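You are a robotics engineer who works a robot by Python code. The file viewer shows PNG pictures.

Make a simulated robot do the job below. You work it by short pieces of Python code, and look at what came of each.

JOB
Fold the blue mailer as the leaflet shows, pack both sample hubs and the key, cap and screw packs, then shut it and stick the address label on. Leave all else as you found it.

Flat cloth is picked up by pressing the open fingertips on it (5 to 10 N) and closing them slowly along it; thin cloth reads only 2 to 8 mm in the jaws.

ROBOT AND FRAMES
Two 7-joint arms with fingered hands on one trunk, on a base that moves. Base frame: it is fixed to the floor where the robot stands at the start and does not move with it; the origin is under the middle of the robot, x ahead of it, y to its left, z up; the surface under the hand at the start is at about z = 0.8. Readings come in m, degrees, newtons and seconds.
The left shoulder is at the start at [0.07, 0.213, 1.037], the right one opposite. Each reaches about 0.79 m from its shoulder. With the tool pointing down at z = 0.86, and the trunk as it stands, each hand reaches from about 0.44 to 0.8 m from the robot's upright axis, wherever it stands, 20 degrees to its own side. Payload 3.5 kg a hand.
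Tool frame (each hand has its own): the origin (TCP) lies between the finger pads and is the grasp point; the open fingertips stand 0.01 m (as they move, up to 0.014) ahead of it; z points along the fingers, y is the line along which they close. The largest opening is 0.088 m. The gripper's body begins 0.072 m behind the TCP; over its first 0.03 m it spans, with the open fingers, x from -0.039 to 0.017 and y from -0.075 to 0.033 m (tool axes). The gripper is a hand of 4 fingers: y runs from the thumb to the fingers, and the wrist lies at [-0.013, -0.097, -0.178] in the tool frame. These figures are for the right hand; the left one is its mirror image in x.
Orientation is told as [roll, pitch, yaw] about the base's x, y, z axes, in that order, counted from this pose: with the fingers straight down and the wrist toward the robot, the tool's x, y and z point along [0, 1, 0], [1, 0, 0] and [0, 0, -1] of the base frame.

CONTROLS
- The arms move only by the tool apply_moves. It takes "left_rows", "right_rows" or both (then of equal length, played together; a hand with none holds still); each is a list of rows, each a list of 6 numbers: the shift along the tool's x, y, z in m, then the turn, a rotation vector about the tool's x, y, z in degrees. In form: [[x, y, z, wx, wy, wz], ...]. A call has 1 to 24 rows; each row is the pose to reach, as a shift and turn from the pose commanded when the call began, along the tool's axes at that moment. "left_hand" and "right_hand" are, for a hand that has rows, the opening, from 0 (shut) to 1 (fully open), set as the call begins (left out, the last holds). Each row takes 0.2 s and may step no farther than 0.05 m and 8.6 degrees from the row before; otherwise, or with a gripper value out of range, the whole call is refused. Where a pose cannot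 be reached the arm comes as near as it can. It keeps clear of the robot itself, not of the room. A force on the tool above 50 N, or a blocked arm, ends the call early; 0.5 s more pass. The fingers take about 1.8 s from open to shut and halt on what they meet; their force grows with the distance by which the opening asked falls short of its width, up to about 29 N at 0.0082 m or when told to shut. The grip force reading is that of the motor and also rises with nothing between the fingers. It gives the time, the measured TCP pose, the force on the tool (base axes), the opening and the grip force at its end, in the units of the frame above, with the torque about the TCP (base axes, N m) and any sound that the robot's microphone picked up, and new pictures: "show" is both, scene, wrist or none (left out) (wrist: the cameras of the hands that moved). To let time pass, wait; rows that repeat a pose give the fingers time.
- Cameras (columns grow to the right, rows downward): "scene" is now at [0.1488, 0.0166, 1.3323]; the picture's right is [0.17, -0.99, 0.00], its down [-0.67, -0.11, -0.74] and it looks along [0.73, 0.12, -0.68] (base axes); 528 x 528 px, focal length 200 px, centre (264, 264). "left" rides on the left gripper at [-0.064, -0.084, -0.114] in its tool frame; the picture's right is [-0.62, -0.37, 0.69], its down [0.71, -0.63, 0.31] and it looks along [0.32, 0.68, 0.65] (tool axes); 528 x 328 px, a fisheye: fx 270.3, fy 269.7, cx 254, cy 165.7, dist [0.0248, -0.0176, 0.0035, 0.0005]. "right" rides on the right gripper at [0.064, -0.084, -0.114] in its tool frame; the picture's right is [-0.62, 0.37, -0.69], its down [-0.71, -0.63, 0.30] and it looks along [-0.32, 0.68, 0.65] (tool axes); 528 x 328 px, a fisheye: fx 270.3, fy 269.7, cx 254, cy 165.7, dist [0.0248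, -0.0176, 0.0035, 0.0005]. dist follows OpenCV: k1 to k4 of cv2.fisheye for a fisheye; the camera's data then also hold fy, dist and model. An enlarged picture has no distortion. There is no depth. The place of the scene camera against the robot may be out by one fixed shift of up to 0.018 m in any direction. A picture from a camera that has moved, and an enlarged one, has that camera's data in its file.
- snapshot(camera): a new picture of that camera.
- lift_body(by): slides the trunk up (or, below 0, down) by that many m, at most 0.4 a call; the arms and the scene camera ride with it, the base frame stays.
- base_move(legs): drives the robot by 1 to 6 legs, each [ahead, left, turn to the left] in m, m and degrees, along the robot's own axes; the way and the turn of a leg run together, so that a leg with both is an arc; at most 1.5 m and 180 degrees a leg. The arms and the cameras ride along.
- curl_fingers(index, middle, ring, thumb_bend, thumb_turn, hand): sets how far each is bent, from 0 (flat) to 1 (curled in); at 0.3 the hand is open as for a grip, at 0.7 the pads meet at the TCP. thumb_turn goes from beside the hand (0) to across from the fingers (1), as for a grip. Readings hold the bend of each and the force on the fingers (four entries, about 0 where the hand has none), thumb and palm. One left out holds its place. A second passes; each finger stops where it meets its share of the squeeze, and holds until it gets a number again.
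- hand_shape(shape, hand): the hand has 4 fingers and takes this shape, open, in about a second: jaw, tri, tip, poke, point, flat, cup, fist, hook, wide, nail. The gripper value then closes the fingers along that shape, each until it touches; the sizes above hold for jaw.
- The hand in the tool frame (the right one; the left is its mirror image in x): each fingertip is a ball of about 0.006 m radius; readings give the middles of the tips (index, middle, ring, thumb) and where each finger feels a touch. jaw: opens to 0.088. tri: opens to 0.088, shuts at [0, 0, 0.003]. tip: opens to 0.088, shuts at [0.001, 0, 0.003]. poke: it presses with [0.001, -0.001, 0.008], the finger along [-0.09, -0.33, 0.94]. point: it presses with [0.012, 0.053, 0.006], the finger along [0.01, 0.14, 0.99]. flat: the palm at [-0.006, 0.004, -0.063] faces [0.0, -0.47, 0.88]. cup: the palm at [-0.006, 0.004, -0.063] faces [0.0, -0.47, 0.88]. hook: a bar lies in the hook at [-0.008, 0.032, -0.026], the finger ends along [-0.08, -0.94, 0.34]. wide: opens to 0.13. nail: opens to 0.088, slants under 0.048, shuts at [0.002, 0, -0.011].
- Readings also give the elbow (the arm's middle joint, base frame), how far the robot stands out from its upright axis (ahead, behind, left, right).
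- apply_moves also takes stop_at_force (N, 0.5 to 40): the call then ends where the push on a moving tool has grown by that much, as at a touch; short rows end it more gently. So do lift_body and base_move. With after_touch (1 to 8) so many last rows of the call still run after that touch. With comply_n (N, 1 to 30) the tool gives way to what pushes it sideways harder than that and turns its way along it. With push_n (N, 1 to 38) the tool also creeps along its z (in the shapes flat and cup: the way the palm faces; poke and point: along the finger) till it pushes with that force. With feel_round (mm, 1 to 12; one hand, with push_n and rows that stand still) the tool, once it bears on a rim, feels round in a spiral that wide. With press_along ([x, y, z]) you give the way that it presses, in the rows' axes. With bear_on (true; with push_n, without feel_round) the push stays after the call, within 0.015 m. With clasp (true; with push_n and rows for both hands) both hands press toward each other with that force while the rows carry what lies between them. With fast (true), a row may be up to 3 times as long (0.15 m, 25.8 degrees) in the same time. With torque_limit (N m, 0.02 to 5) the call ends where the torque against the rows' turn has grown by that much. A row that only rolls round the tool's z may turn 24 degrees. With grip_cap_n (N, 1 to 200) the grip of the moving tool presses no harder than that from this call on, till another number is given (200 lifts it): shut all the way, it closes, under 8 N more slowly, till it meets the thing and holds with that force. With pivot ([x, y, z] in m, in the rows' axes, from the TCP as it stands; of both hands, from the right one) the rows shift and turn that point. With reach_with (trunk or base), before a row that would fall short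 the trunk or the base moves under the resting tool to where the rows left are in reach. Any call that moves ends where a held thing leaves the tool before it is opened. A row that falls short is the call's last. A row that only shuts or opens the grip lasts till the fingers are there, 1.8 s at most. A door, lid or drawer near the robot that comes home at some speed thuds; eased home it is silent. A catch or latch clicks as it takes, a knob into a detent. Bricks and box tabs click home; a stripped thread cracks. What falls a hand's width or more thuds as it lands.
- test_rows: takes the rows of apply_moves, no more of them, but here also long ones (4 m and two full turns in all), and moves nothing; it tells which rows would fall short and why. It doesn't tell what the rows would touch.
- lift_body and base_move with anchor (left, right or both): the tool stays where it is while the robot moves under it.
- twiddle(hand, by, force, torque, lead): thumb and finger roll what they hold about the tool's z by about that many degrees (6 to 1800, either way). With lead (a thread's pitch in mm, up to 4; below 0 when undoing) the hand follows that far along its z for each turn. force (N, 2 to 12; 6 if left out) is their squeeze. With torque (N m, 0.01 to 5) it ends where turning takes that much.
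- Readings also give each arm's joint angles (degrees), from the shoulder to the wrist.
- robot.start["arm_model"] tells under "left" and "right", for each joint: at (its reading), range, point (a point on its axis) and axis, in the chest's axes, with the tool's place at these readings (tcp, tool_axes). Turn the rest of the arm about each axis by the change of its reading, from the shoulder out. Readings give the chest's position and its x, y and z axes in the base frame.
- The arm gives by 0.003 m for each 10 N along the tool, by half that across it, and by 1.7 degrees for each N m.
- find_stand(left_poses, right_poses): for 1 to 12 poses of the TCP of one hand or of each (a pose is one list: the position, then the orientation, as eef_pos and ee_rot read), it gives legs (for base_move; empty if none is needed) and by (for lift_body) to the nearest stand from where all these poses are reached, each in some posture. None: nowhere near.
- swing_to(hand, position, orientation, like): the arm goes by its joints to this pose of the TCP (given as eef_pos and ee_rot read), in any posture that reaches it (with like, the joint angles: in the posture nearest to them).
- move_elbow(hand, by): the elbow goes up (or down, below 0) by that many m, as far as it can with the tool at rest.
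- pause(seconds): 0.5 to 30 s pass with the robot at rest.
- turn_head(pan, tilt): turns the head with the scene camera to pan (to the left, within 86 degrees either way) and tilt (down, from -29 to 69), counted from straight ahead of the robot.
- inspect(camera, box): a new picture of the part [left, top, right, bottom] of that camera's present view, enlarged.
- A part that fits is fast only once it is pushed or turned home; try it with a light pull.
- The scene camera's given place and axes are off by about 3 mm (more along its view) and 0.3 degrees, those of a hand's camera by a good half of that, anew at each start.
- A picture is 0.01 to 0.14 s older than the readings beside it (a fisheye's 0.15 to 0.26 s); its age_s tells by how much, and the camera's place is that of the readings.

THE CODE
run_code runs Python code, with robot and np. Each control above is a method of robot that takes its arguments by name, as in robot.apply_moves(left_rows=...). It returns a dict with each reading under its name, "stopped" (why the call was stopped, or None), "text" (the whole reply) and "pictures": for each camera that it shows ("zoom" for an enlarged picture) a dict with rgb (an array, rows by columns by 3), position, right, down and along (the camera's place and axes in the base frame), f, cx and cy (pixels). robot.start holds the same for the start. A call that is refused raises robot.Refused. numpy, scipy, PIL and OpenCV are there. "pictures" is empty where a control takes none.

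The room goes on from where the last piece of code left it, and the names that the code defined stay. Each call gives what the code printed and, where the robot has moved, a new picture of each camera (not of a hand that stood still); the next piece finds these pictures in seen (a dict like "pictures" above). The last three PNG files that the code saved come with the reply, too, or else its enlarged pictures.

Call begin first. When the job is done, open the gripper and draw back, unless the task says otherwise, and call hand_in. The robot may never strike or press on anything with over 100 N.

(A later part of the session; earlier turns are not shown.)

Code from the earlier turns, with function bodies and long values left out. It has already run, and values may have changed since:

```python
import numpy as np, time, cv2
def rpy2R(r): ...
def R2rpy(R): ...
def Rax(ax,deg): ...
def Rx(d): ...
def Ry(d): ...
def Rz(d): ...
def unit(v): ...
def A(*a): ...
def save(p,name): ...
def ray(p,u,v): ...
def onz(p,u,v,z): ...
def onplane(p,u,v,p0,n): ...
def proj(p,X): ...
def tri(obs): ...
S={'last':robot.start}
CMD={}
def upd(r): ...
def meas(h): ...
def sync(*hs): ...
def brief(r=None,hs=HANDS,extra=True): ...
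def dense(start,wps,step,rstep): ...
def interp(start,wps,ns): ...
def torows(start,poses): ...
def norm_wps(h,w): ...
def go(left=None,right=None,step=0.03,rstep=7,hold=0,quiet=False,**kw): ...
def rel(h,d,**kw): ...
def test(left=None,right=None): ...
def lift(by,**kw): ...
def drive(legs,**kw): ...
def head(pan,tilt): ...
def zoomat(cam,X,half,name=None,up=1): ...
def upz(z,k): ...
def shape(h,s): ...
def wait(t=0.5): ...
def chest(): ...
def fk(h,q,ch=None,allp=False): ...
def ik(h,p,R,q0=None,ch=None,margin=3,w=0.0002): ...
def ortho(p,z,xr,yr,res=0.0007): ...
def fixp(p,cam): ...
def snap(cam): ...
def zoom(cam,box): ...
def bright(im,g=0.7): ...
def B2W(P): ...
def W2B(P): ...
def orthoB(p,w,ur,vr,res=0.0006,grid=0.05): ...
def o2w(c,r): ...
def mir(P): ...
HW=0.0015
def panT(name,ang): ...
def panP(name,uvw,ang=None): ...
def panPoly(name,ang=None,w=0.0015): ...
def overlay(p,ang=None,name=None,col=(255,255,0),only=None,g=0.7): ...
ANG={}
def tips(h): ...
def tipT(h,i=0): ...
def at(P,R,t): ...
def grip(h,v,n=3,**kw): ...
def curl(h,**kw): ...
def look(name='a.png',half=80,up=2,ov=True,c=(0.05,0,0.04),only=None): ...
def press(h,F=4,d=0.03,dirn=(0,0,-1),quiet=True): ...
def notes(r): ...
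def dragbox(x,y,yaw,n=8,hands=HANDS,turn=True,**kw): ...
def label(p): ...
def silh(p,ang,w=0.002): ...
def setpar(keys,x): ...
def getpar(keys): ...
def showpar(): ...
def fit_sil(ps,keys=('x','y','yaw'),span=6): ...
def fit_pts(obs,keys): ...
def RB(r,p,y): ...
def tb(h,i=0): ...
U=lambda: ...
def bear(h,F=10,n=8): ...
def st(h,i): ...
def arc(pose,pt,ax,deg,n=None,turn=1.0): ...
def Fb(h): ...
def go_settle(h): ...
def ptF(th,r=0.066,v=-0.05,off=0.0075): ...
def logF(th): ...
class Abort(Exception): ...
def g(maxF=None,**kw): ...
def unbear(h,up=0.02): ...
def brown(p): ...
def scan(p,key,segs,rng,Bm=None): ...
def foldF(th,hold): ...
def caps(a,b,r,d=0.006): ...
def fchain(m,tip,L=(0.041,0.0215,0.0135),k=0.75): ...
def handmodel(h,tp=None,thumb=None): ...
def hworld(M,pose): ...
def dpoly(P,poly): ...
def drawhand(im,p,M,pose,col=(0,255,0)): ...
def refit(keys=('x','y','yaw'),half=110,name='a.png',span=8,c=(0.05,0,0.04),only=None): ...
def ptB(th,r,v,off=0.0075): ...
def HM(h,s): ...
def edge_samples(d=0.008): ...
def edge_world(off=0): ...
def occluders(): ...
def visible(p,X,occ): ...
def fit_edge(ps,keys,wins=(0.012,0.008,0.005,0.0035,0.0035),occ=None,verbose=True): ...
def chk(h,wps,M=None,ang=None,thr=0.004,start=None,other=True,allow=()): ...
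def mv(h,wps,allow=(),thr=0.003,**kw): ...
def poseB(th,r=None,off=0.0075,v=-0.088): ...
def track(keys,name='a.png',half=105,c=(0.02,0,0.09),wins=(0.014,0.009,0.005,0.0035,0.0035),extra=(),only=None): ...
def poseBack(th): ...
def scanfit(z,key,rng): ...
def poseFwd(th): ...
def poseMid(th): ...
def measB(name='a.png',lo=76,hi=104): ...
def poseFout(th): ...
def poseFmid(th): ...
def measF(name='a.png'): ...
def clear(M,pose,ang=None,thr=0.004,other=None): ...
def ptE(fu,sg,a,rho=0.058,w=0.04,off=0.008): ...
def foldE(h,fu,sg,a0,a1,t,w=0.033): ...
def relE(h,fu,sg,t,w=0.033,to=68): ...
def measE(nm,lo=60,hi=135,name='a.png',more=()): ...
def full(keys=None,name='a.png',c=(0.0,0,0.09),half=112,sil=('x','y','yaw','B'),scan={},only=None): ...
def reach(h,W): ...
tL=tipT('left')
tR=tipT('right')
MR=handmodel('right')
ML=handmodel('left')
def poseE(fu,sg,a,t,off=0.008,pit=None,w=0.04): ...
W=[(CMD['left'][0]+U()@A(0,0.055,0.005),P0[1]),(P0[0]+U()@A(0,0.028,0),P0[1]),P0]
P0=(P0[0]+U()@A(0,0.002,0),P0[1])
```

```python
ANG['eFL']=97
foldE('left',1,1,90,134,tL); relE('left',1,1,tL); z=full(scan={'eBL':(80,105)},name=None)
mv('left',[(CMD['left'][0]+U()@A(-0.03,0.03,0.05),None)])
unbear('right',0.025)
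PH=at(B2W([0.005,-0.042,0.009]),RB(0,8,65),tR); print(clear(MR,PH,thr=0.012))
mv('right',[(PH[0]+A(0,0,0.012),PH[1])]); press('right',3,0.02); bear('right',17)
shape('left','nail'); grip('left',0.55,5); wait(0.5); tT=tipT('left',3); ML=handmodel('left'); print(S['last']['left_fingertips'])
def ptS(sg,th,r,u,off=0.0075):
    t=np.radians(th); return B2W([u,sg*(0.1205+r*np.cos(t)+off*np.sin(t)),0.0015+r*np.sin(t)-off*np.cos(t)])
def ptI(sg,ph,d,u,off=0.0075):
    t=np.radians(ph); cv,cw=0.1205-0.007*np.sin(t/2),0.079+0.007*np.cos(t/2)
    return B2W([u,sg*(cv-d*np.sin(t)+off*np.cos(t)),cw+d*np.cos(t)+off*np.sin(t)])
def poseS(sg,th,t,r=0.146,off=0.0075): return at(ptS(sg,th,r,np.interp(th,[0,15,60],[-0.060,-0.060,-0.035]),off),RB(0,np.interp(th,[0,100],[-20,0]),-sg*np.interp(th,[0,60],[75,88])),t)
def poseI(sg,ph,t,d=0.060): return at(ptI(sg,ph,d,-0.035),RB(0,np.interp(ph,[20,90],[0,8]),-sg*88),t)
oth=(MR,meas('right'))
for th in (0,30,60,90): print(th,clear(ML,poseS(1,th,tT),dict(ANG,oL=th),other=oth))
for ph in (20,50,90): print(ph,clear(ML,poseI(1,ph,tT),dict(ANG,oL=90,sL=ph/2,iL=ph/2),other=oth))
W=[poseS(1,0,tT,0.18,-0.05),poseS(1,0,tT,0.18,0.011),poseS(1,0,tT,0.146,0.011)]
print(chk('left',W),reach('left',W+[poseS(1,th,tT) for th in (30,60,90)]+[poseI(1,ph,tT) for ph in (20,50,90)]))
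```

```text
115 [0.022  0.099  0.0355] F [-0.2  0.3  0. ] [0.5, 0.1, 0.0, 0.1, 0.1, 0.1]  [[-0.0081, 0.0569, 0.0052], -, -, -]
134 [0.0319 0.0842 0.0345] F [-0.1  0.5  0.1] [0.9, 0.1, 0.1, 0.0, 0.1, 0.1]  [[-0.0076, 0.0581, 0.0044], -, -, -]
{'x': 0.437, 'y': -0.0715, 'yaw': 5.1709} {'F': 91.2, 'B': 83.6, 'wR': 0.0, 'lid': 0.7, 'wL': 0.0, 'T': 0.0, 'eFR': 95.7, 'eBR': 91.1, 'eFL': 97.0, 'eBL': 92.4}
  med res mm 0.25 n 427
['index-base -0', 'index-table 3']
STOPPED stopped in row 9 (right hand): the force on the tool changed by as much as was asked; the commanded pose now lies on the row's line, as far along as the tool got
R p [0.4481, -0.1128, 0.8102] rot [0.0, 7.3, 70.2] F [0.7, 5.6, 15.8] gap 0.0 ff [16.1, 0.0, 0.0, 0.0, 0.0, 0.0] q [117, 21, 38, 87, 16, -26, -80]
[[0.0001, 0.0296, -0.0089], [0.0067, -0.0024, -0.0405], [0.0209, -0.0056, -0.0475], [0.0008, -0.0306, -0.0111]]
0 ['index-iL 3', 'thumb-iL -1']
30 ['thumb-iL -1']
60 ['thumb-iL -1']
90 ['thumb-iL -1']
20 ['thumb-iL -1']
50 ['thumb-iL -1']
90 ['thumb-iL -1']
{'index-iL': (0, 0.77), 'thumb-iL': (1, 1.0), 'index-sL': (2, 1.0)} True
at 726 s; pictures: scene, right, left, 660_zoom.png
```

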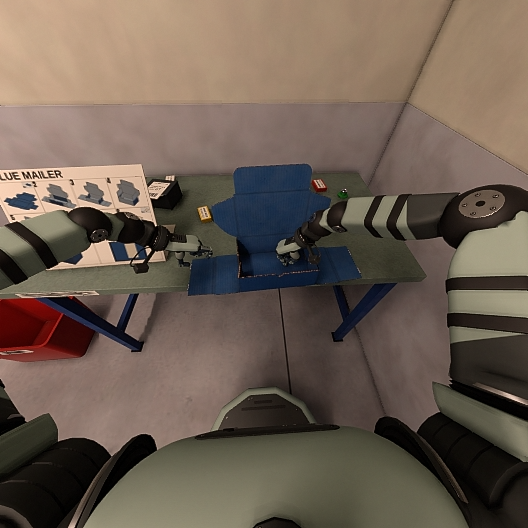

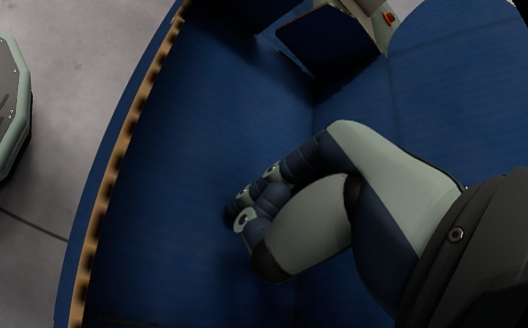

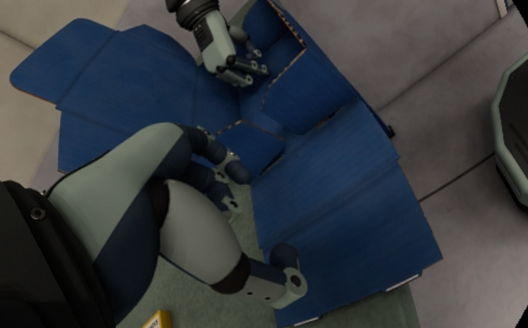

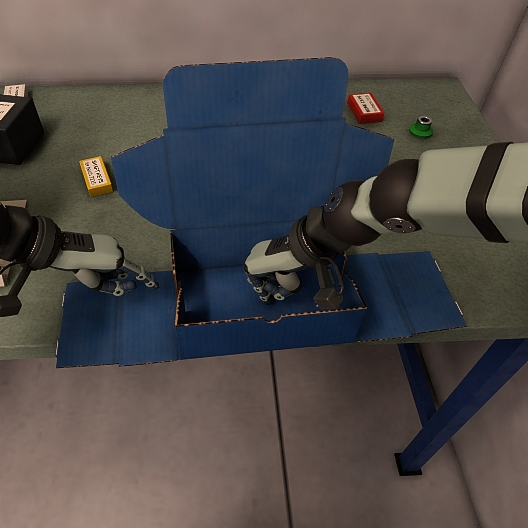

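```python
mv('left',W,allow=('index-iL','thumb-iL','index-sL'),step=0.012); st('left',3)
for th in (6,15,30,50,70,85):
    g(left=[poseS(1,t,tT) for t in ((th-8,th) if th>20 else (th,))],step=0.01,hold=2,maxF=6); print(th,end=' '); st('left',3)
ANG.update(oL=76,sL=8,iL=8); z=full(keys=('x','y','yaw','F','B','lid','oL','iL'),scan={'oL':(65,90)})
```

```text
[-0.0628  0.2657 -0.0084] F [0.9 3.2 0.5] [0.1, 0.1, 0.0, 0.0, 3.3, 0.0]  [-, -, -, [0.0014, -0.0377, -0.0254]]
6 [-0.062   0.2664  0.0098] F [-0.2  0.9 -0.8] [0.1, 0.1, 0.0, 0.1, 0.7, 0.0]  [-, -, -, [0.0007, -0.0395, -0.0229]]
15 [-0.0611  0.2637  0.0324] F [ 0.2 -0.2 -0.8] [0.0, 0.0, 0.1, 0.0, 0.6, 0.0]  [-, -, -, [-0.001, -0.028, -0.0152]]
30 [-0.0551  0.2514  0.0692] F [-0.2  0.7 -1.1] [0.1, 0.0, 0.0, 0.0, 0.7, 0.0]  [-, -, -, [-0.001, -0.0259, -0.0141]]
50 [-0.0421  0.2192  0.1085] F [-0.1  0.7 -0.6] [0.0, 0.0, 0.0, 0.1, 0.8, 0.0]  [-, -, -, [-0.0001, -0.0251, -0.0128]]
70 [-0.0371  0.1791  0.1373] F [ 0.3  0.5 -0.5] [0.1, 0.0, 0.1, 0.0, 0.8, 0.0]  [-, -, -, [0.0, -0.025, -0.0116]]
85 [-0.0372  0.1432  0.1479] F [-0.1  0.5 -0.1] [0.0, 0.1, 0.0, 0.0, 0.7, 0.1]  [-, -, -, [0.0006, -0.0254, -0.0095]]
{'x': 0.4382, 'y': -0.071, 'yaw': 4.925} {'F': 91.0, 'B': 82.7, 'wR': 0.0, 'lid': 2.0, 'wL': 0.0, 'T': 0.0, 'eFR': 95.7, 'eBR': 91.1, 'eFL': 97.0, 'eBL': 92.4, 'oL': 75.9, 'sL': 8.0, 'iL': 10.3}
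  med res mm 0.41 n 404
at 738 s; pictures: scene, left, a.png
```

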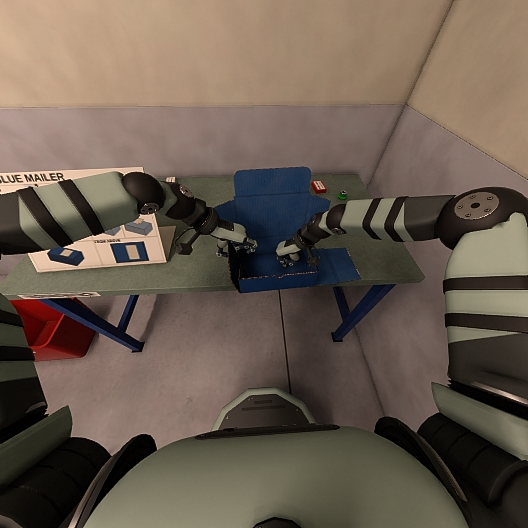

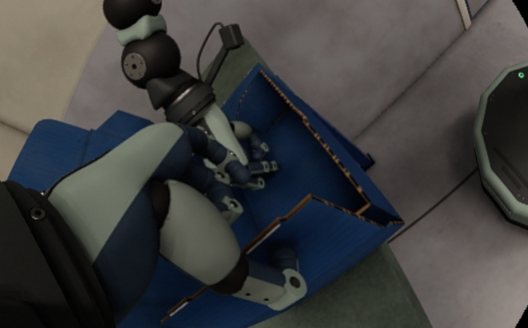

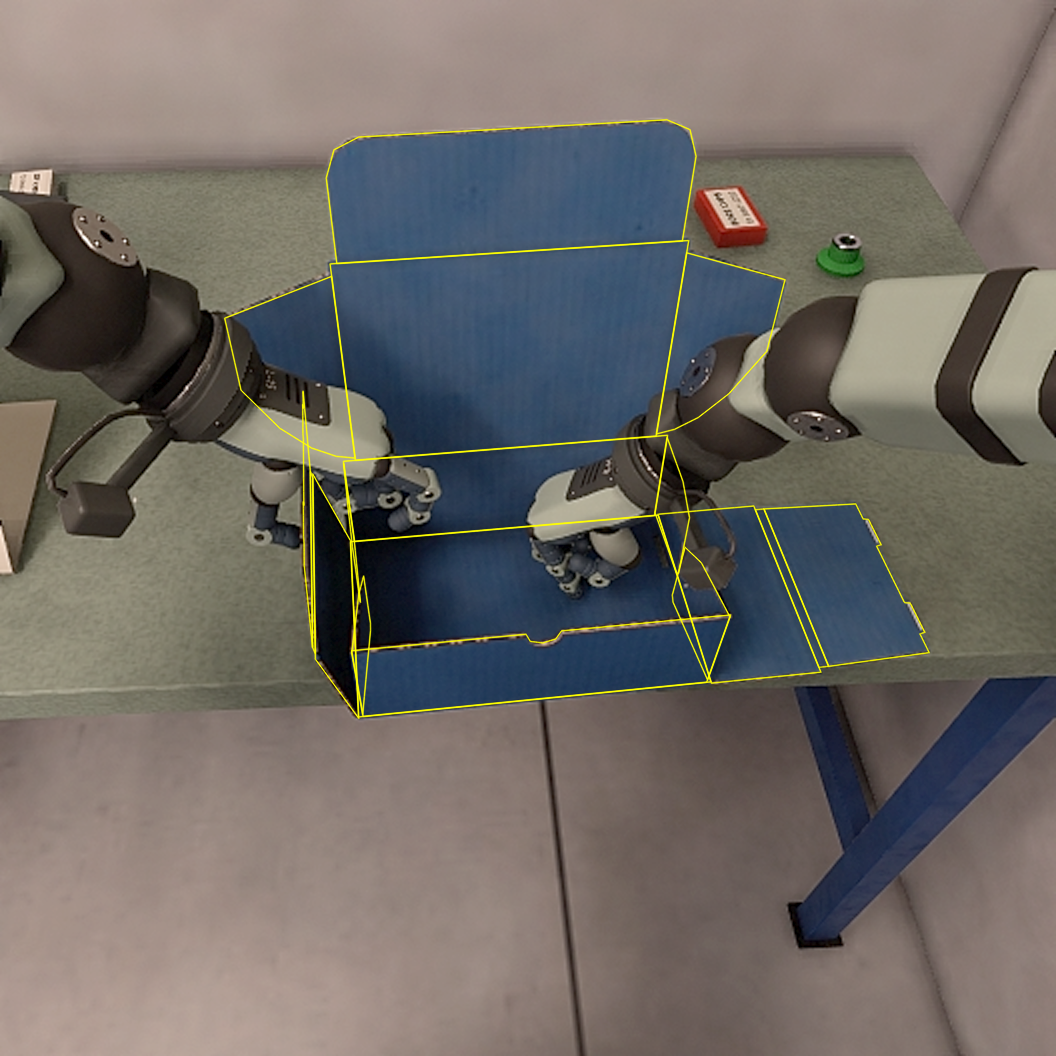

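```python
g(left=[poseS(1,95,tT,0.143)],step=0.008,hold=2,maxF=6); st('left',3)
for ph in (25,45,65):
    g(left=[poseI(1,p,tT) for p in (ph-8,ph)],step=0.008,hold=2,maxF=7); print(ph,end=' '); st('left',3)
ANG.update(oL=90,sL=35,iL=30); z=full(keys=('x','y','yaw','F','B','lid','oL','iL'),scan={'iL':(15,45)},name='b.png')
for ph in (80,92):
    print(clear(ML,poseI(1,ph,tT),dict(ANG,sL=ph/2,iL=ph/2),other=(MR,meas('right'))))
    g(left=[poseI(1,p,tT) for p in (ph-6,ph)],step=0.008,hold=2,maxF=7); print(ph,end=' '); st('left',3)
ANG.update(sL=48,iL=44); z=zoomat('scene',B2W([0,0.07,0.06]),48,up=2); overlay(z,name='a.png',only=['oL','sL','iL'])
```

```text
[-0.0386  0.1146  0.1455] F [-0.3  0.3  0.6] [0.0, 0.0, 0.0, 0.1, 0.7, 0.0]  [-, -, -, [-0.001, -0.0247, -0.0102]]
25 [-0.0385  0.1009  0.1448] F [-0.1  1.6  0.6] [0.1, 0.0, 0.0, 0.0, 1.1, 0.0]  [-, -, -, [-0.0001, -0.0265, -0.0084]]
45 [-0.0374  0.0804  0.134 ] F [0.5 2.5 1. ] [0.0, 0.0, 0.0, 0.0, 2.2, 0.0]  [-, -, -, [0.0028, -0.0264, -0.0025]]
65 [-0.0374  0.0653  0.1183] F [-0.7  0.2  1.3] [0.0, 0.0, 0.1, 0.0, 1.6, 0.1]  [-, -, -, [0.0029, -0.0289, -0.0042]]
{'x': 0.4374, 'y': -0.0713, 'yaw': 5.1839} {'F': 92.0, 'B': 83.4, 'wR': 0.0, 'lid': 0.9, 'wL': 0.0, 'T': 0.0, 'eFR': 95.7, 'eBR': 91.1, 'eFL': 97.0, 'eBL': 92.4, 'oL': 89.0, 'sL': 35.0, 'iL': 33.9}
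  med res mm 0.29 n 289
['thumb-iL -2']
80 [-0.0376  0.0584  0.1032] F [0.2 1.4 1.6] [0.1, 0.0, 0.0, 0.0, 1.6, 0.0]  [-, -, -, [0.0027, -0.0282, -0.0031]]
['thumb-iL -2']
92 [-0.0379  0.0546  0.0911] F [0.1 0.4 2. ] [0.0, 0.0, 0.0, 0.0, 1.9, 0.0]  [-, -, -, [0.0032, -0.0268, -0.0031]]
at 745 s; pictures: scene, left, b.png, a.png
```

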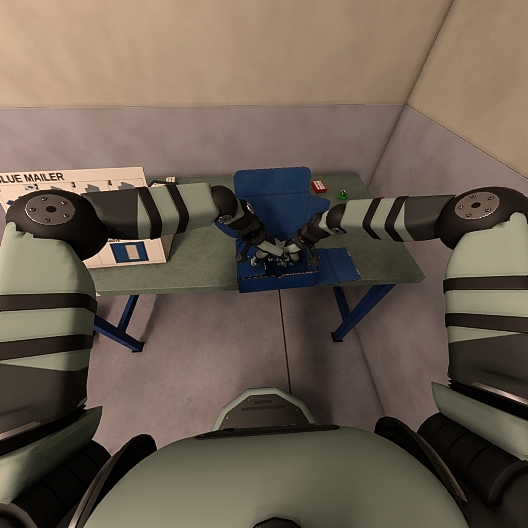

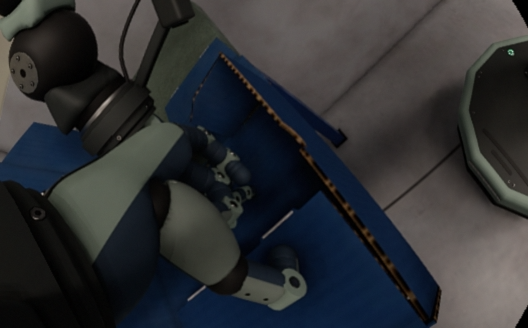

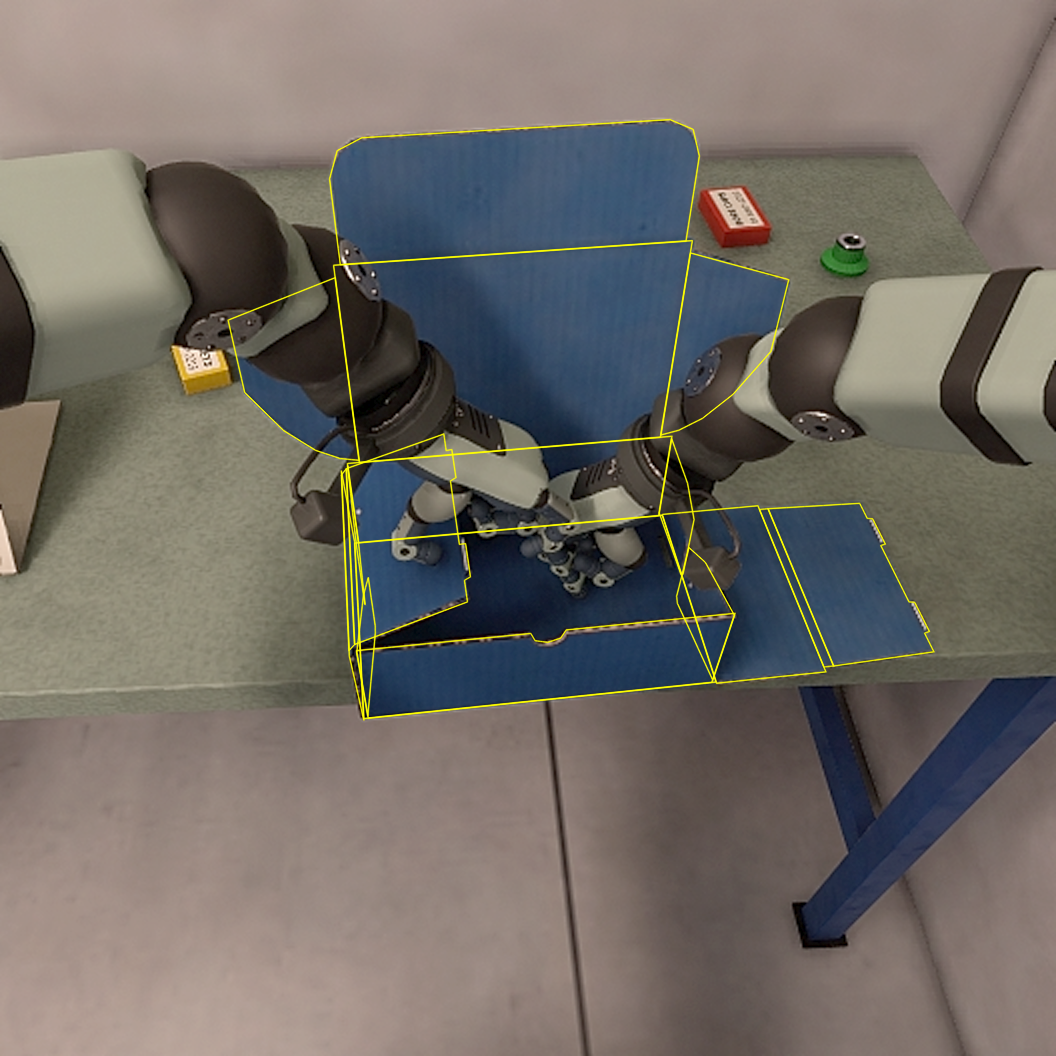

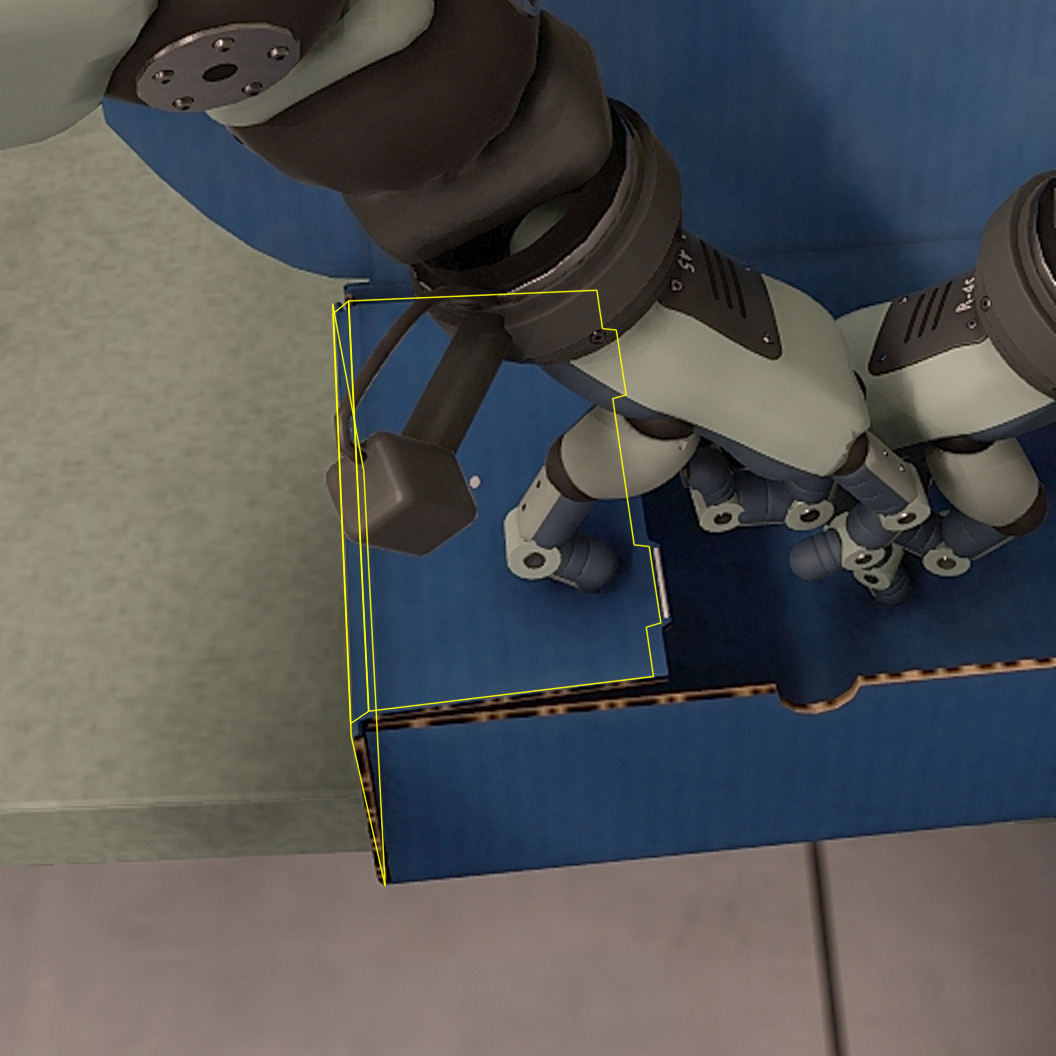

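```python
wait(8); st('left',3)
g(left=[poseI(1,p,tT,0.062) for p in (80,65,50,35,20)],step=0.008,hold=2); st('left',3)
g(left=[poseS(1,t,tT,0.143) for t in (95,85,75,65)],step=0.008,hold=2); st('left',3)
ANG.update(oL=62,sL=18,iL=18); z=zoomat('scene',B2W([0,0.10,0.06]),60,up=2); overlay(z,name='a.png',only=['oL','sL','iL'])
```

```text
[-0.038   0.0545  0.0907] F [ 0.  -0.   1.3] [0.0, 0.0, 0.1, 0.1, 1.3, 0.1]  [-, -, -, [0.0034, -0.0282, -0.0023]]
[-0.0373  0.1049  0.1471] F [ 0.4  0.1 -0.2] [0.0, 0.1, 0.0, 0.0, 0.0, 0.1] 
[-0.0388  0.1869  0.1284] F [-0.5  0.2  1.2] [0.1, 0.7, 0.0, 0.0, 0.0, 0.1]  [-, [0.009, 0.0264, -0.0186], -, -]
at 759 s; pictures: scene, left, a.png
```

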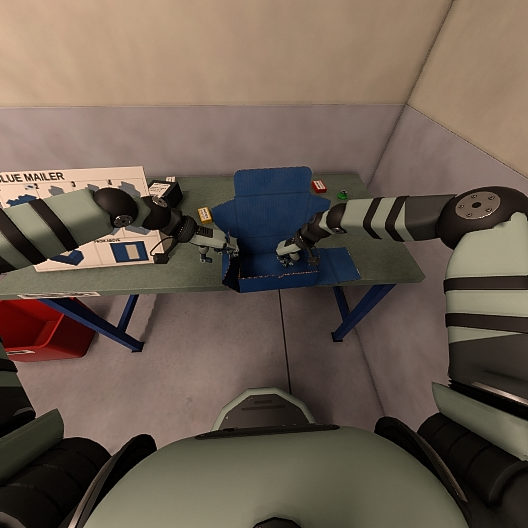

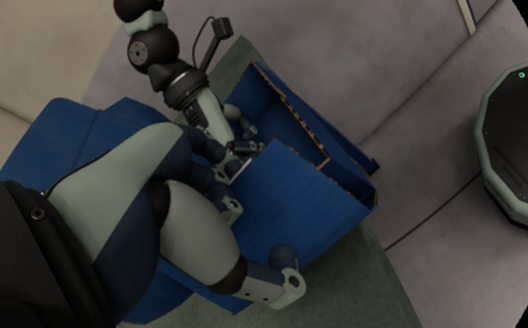

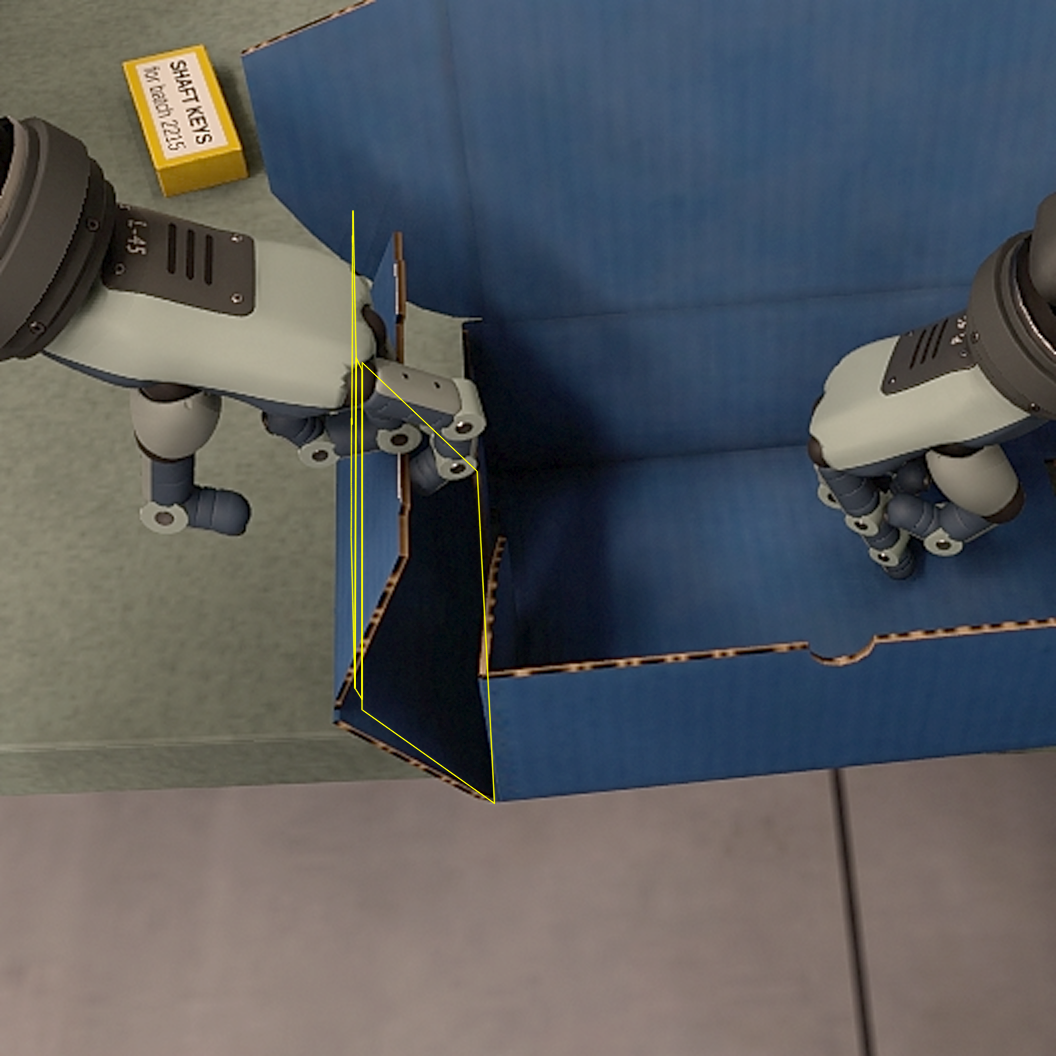

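```python
g(left=CMD['left'][0]+U()@A(0,-0.012,0.05),step=0.01); g(left=CMD['left'][0]+U()@A(-0.02,0.09,0.0))
def measS(s='L',name='a.png',orng=(50,92),prng=(20,185)):
    sg=1 if s=='L' else -1
    z=zoomat('scene',B2W([0,sg*0.10,0.06]),60,up=2); Bm=brown(z); best=(-1,)
    def sc(segs):
        v=[]
        for k,p0,p1 in segs:
            uv=proj(z,panP(k,np.linspace((*p0,HW),(*p1,HW),30))).astype(np.float32); v.append(cv2.remap(Bm,uv[None,:,0],uv[None,:,1],cv2.INTER_LINEAR)[0])
        return np.mean(v)
    for o in np.arange(*orng,1.0):
        for p in np.arange(*prng,2.0):
            ANG.update({'o'+s:o,'s'+s:p/2,'i'+s:p/2})
            x=sc([('o'+s,(-0.078,sg*0.125),(-0.078,sg*0.197)),('i'+s,(-0.074,sg*0.206),(-0.071,sg*0.278)),('i'+s,(-0.07,sg*0.279),(0.07,sg*0.279))])
            if x>best[0]: best=(x,o,p)
    _,o,p=best; ANG.update({'o'+s:o,'s'+s:p/2,'i'+s:p/2}); print('side',s,best)
    if name: overlay(z,name=name,only=['o'+s,'s'+s,'i'+s])
    return z
z=measS(prng=(20,100))
```

```text
side L (np.float32(12.067804), np.float64(61.0), np.float64(58.0))
at 762 s; pictures: scene, left, a.png
```

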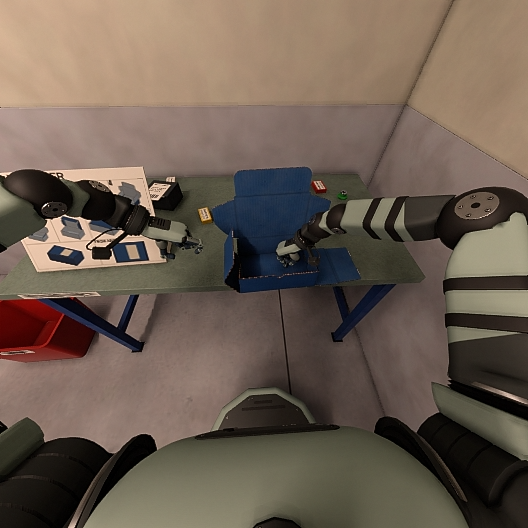

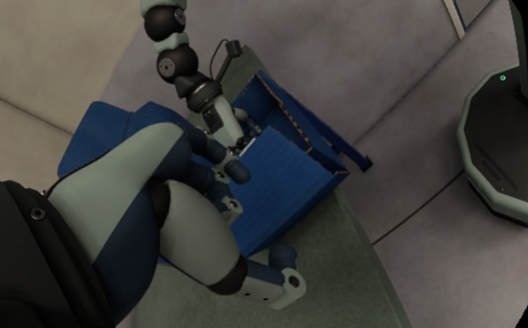

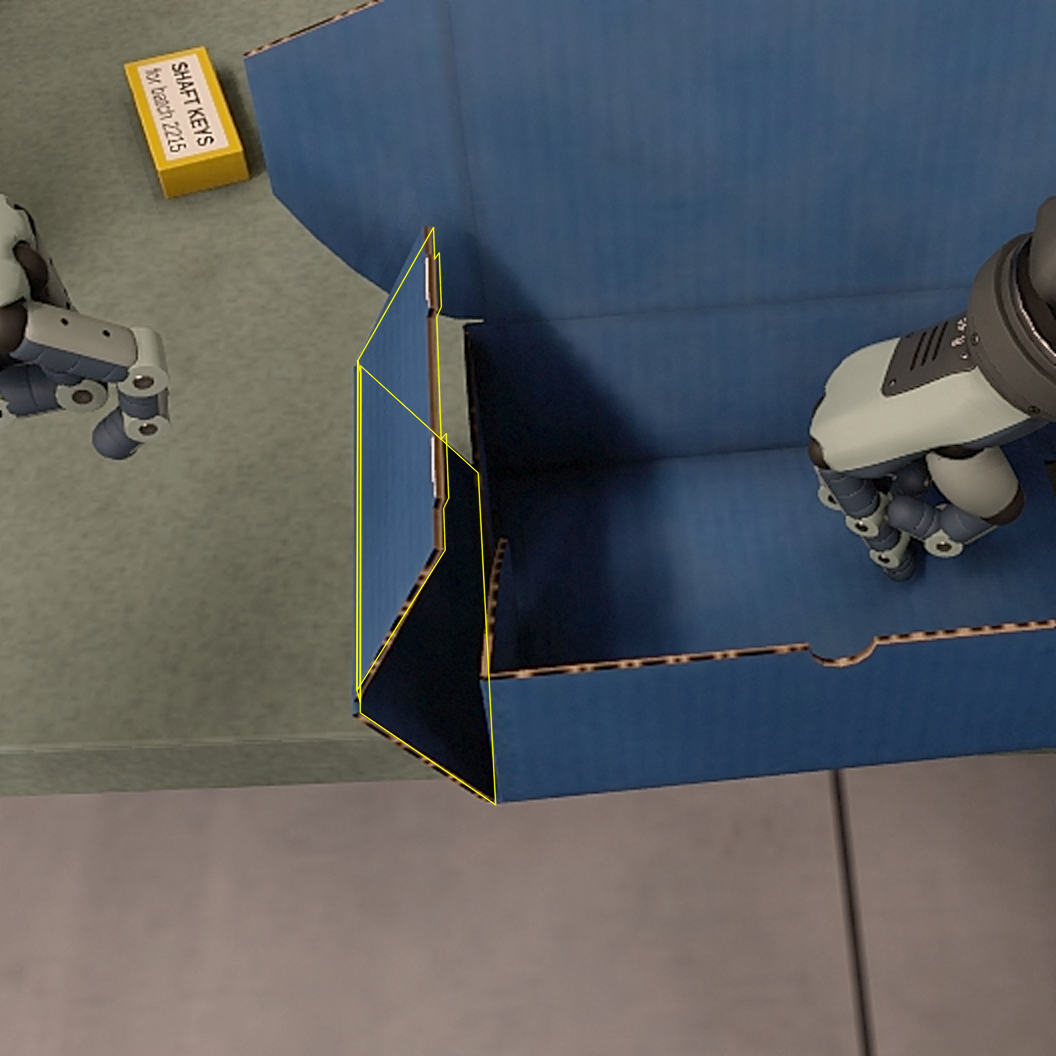

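```python
shape('left','jaw'); r=grip('left',1.0,5,grip_cap_n=15); print(S['last']['left_fingertips'])
def jawpose(sg,F,T,u=-0.01):
    F=np.array(F);T=np.array(T); m=(F+T)/2; d=F-T; pit=-np.degrees(np.arctan2(d[1],-d[0])); gap=np.linalg.norm(d)-0.012
    R=RB(0,pit,-sg*90); return (B2W([u,sg*m[0],m[1]])-R@A(0,0,0.003),R),gap
def FI(ph,d,off=0.0075):
    t=np.radians(ph); return A(0.1205-0.007*np.sin(t/2)-d*np.sin(t)+off*np.cos(t),0.079+0.007*np.cos(t/2)+d*np.cos(t)+off*np.sin(t))
def openT(F,pit=30,L=0.1): return F+L*A(np.cos(np.radians(pit)),-np.sin(np.radians(pit)))
def jawM(h,gap):
    y=gap/2+0.006; tp=np.array([[0.005,y,0.003],[-0.009,y,0.003],[-0.023,y,0],[0,-y,0.002]])*(A(-1,1,1) if h=='left' else 1); return handmodel(h,tp,'jaw')
def rollplan(sg):
    P=[]
    for ph,d,wT in ((100,0.050,0.052),(110,0.049,0.048),(120,0.047,0.045),(130,0.046,0.043),(140,0.045,0.041),(150,0.044,0.040),(160,0.043,0.039),(168,0.042,0.038),(180,0.042,0.038)):
        P.append((ph,)+jawpose(sg,FI(ph,d),A(0.1278,wT)))
    return P
F0=A(0.156,0.133); Fs=[A(0.138,0.128),A(0.115,0.125),A(0.093,0.118),FI(74,0.052),FI(90,0.051)]
oth=(MR,meas('right'))
for ph,P,gap in rollplan(1): print(ph,round(gap,4),R2rpy(U().T@P[1]).round(),clear(jawM('left',gap),P,dict(ANG,oL=90,sL=ph/2,iL=ph/2),other=oth,thr=0.002))
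P0=jawpose(1,F0,openT(F0))[0]
print(reach('left',[P0]+[jawpose(1,F,openT(F))[0] for F in Fs]+[p[1] for p in rollplan(1)]))
mv('left',[(P0[0]+U()@A(0,0.03,0.01),P0[1]),P0],step=0.015)
for F in Fs:
    g(left=jawpose(1,F,openT(F))[0],step=0.006,hold=2,maxF=7); st('left',1)
z=measS(orng=(75,92),prng=(70,120))
```

```text
[[-0.0055, 0.0491, 0.0021], [0.0095, 0.0499, 0.0034], [0.0237, 0.0499, 0.0002], [0.0003, -0.05, 0.0016]]
100 0.0581 [ -0. -26. -90.] ['thumb-oL -1', 'index-iL -0', 'middle-iL -0']
110 0.0546 [ -0. -22. -90.] ['thumb-oL -1', 'index-iL -0', 'middle-iL -0']
120 0.0493 [  0. -20. -90.] ['thumb-oL -1', 'index-iL -0', 'middle-iL -0', 'ring-iL 2']
130 0.0438 [ -0. -16. -90.] ['thumb-oL -1', 'index-iL -0', 'middle-iL -0', 'ring-iL 1']
140 0.0377 [  0. -12. -90.] ['thumb-oL -1', 'index-iL -0', 'middle-iL -0', 'ring-iL 1']
150 0.031 [  0.  -9. -90.] ['thumb-oL -1', 'index-iL -0', 'middle-iL -0', 'ring-iL 1']
160 0.0241 [  0.  -5. -90.] ['thumb-oL -1', 'index-iL -0', 'middle-iL -0', 'ring-iL 1']
168 0.0184 [  0.  -4. -90.] ['thumb-oL -1', 'index-iL -0', 'middle-iL -0', 'ring-iL 0']
180 0.0098 [  0.   3. -90.] ['ring-eBL 1', 'index-eFL -4', 'middle-eFL -3', 'thumb-oL -1', 'index-iL -0', 'middle-iL -0', 'ring-iL -0']
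True
[-0.0014  0.1385  0.1287] F [-0.1 -0.3  0. ] [0.1, 0.1, 0.1, 0.0, 0.0, 0.1] 
[-0.0006  0.1163  0.1266] F [-0.1 -0.  -0. ] [0.0, 0.1, 0.0, 0.0, 0.0, 0.0] 
[-0.0021  0.0936  0.1196] F [-0.  -0.   0.1] [0.1, 0.2, 0.0, 0.1, 0.0, 0.0] 
[-0.0011  0.0685  0.1068] F [0.1 0.3 0.3] [0.0, 0.5, 0.0, 0.0, 0.1, 0.0]  [-, [0.0073, 0.0516, 0.0101], -, -]
[-0.0036  0.0641  0.0912] F [0.3 0.4 1.2] [0.2, 1.0, 0.0, 0.1, 0.0, 0.0]  [-, [0.0091, 0.0487, 0.0083], -, -]
side L (np.float32(8.833619), np.float64(90.0), np.float64(100.0))
at 773 s; pictures: scene, left, a.png
```

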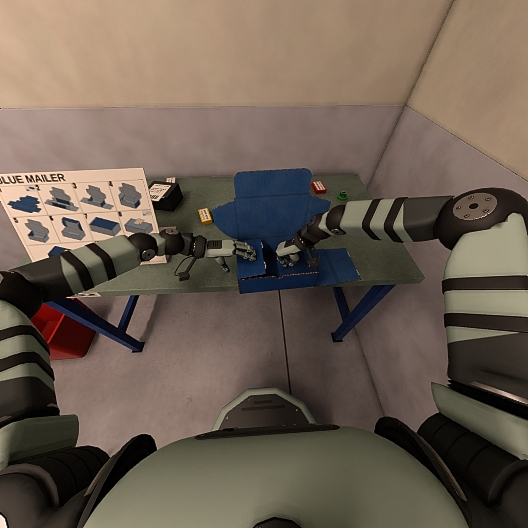

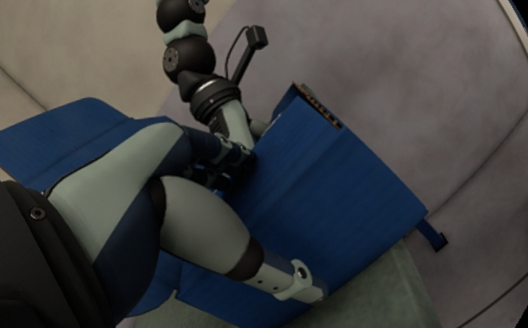

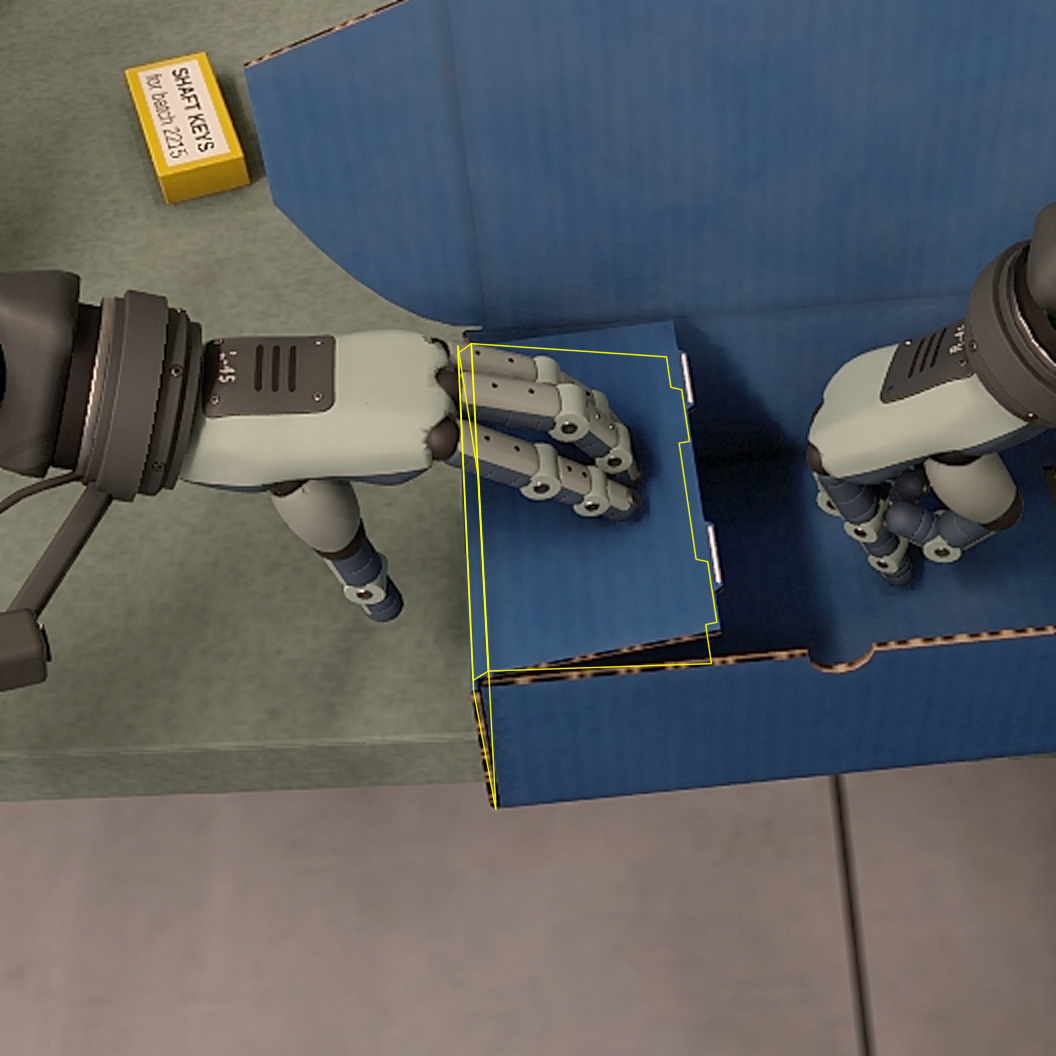

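```python
def jstep(h,P,gap,n=3):
    W=interp(CMD[h],[P],[n]); r=g(**{h:W,h+'_hand':float(np.clip(gap/0.088,0,1))},step=0.05,hold=2,maxF=12); return r
def jlog(h,ph):
    r=S['last']; print(ph,'F',tb(h,1)[1:].round(4),'T',tb(h,3)[1:].round(4),'gap',r[h+'_finger_gap'],'ff',r[h+'_finger forces'],'Fb',Fb(h).round(1))
F=FI(91,0.051)
for L in (0.088,0.076):
    P,gap=jawpose(1,F,openT(F,30,L)); jstep('left',P,gap); jlog('left',91)
for ph,P,gap in rollplan(1)[:5]:
    jstep('left',P,gap); jlog('left',ph)
z=zoomat('scene',B2W([0,0.09,0.06]),50,up=2); ANG.update(oL=90,sL=70,iL=70); save(bright(z['rgb'],0.55),'a.png')
save(bright(snap('right')['rgb'],0.5),'b.png')
```

```text
91 F [0.0655 0.0923] T [0.1424 0.0474] gap 0.0765 ff [0.1, 0.8, 0.0, 0.0, 0.1, 0.0] Fb [ 0.  -0.2  1.1]
91 F [0.0655 0.0908] T [0.1319 0.0541] gap 0.0617 ff [0.1, 0.8, 0.0, 0.0, 0.1, 0.0] Fb [-0.3  0.1  0.6]
100 F [0.0651 0.0841] T [0.129  0.0532] gap 0.0594 ff [0.1, 1.5, 0.0, 0.0, 0.0, 0.1] Fb [0.4 0.3 1.3]
110 F [0.0671 0.0743] T [0.1291 0.0486] gap 0.055 ff [0.3, 1.3, 0.0, 0.1, 0.0, 0.0] Fb [ 0.3 -0.1  2. ]
120 F [0.0713 0.0672] T [0.1244 0.0489] gap 0.0459 ff [0.6, 0.9, 0.5, 0.0, 2.7, 0.0] Fb [0.2 1.1 3.7]
130 F [0.0733 0.0609] T [0.1267 0.0463] gap 0.0426 ff [0.5, 1.3, 0.3, 0.1, 0.9, 0.1] Fb [0.5 1.1 3.3]
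140 F [0.08   0.0536] T [0.1271 0.0442] gap 0.0373 ff [0.7, 1.3, 0.1, 0.1, 2.5, 0.0] Fb [0.1 1.1 2.6]
at 783 s; pictures: scene, left, a.png, b.png
```

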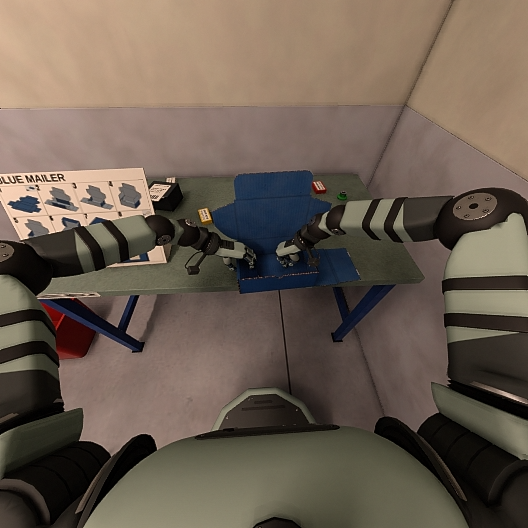

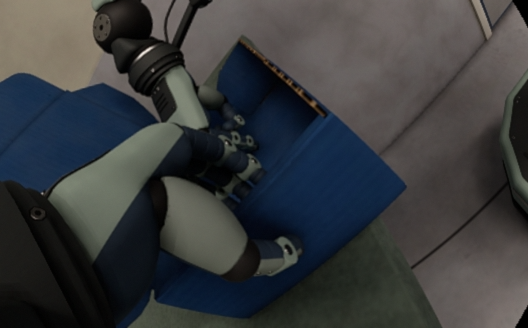

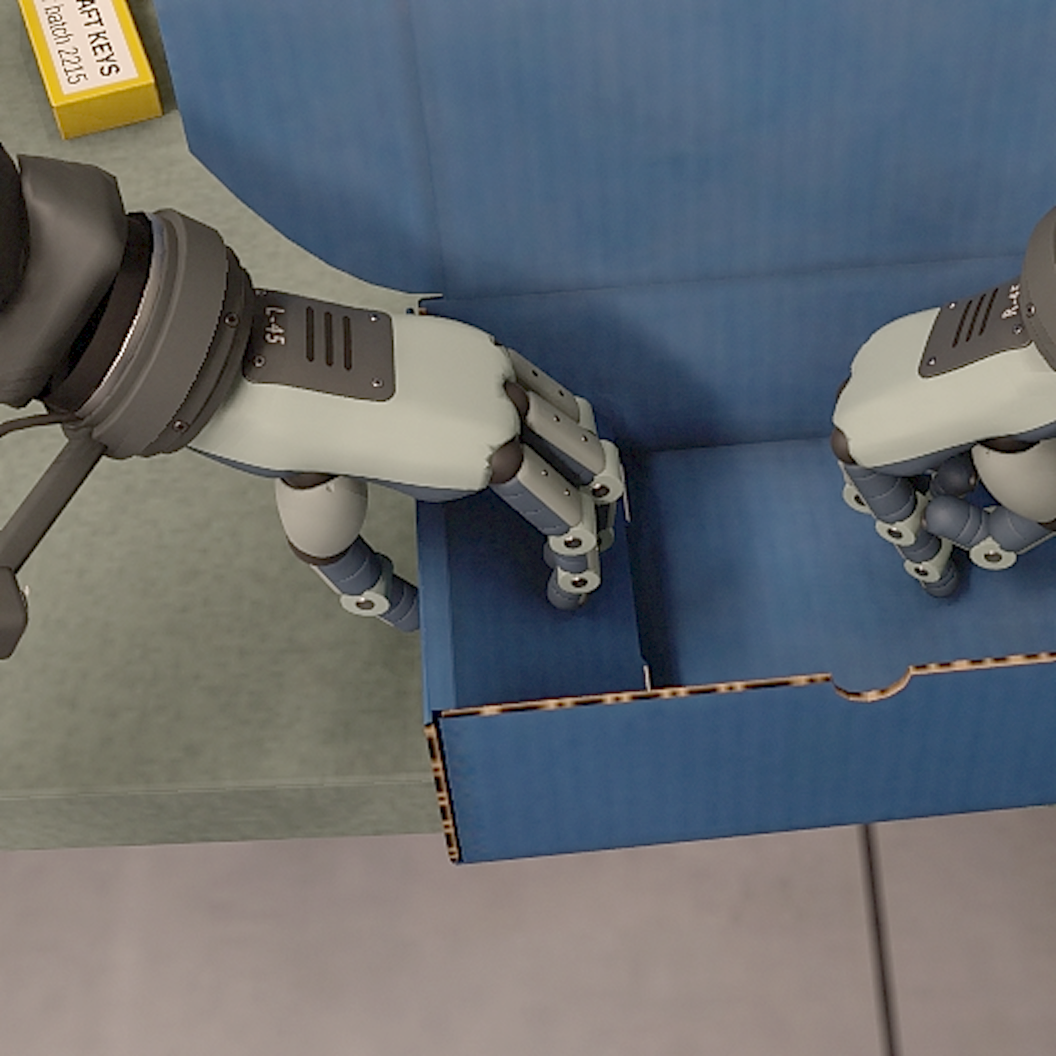

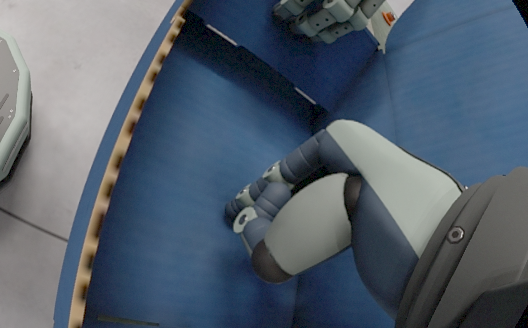

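```python
for ph,P,gap in rollplan(1)[5:]:
    jstep('left',P,gap); jlog('left',ph)
z=zoomat('scene',B2W([0,0.09,0.06]),50,up=2); save(bright(z['rgb'],0.55),'a.png')
zr=zoomat('right',B2W([0,0.11,0.01]),90,up=2); save(bright(zr['rgb'],0.5),'b.png')
```

```text
150 F [0.0877 0.0481] T [0.127  0.0424] gap 0.0295 ff [0.4, 1.2, 0.4, 0.0, 2.2, 0.0] Fb [-0.2  2.7  2.4]
160 F [0.0929 0.0456] T [0.1277 0.0424] gap 0.025 ff [0.1, 0.9, 0.9, 0.0, 1.2, 0.1] Fb [0.1 2.  3. ]
168 F [0.0952 0.043 ] T [0.127  0.0415] gap 0.0212 ff [3.5, 2.9, 1.5, 0.1, 6.2, 0.1] Fb [ 0.9 -0.8  3.2]
  !! off left [-0.0022 -0.004   0.0048] 0.9
180 F [0.0972 0.0419] T [0.1261 0.0438] gap 0.0191 ff [9.0, 7.6, 2.1, 0.0, 11.2, 0.1] Fb [ 0.8 -5.7  4.8]
at 789 s; pictures: scene, left, a.png, b.png
```

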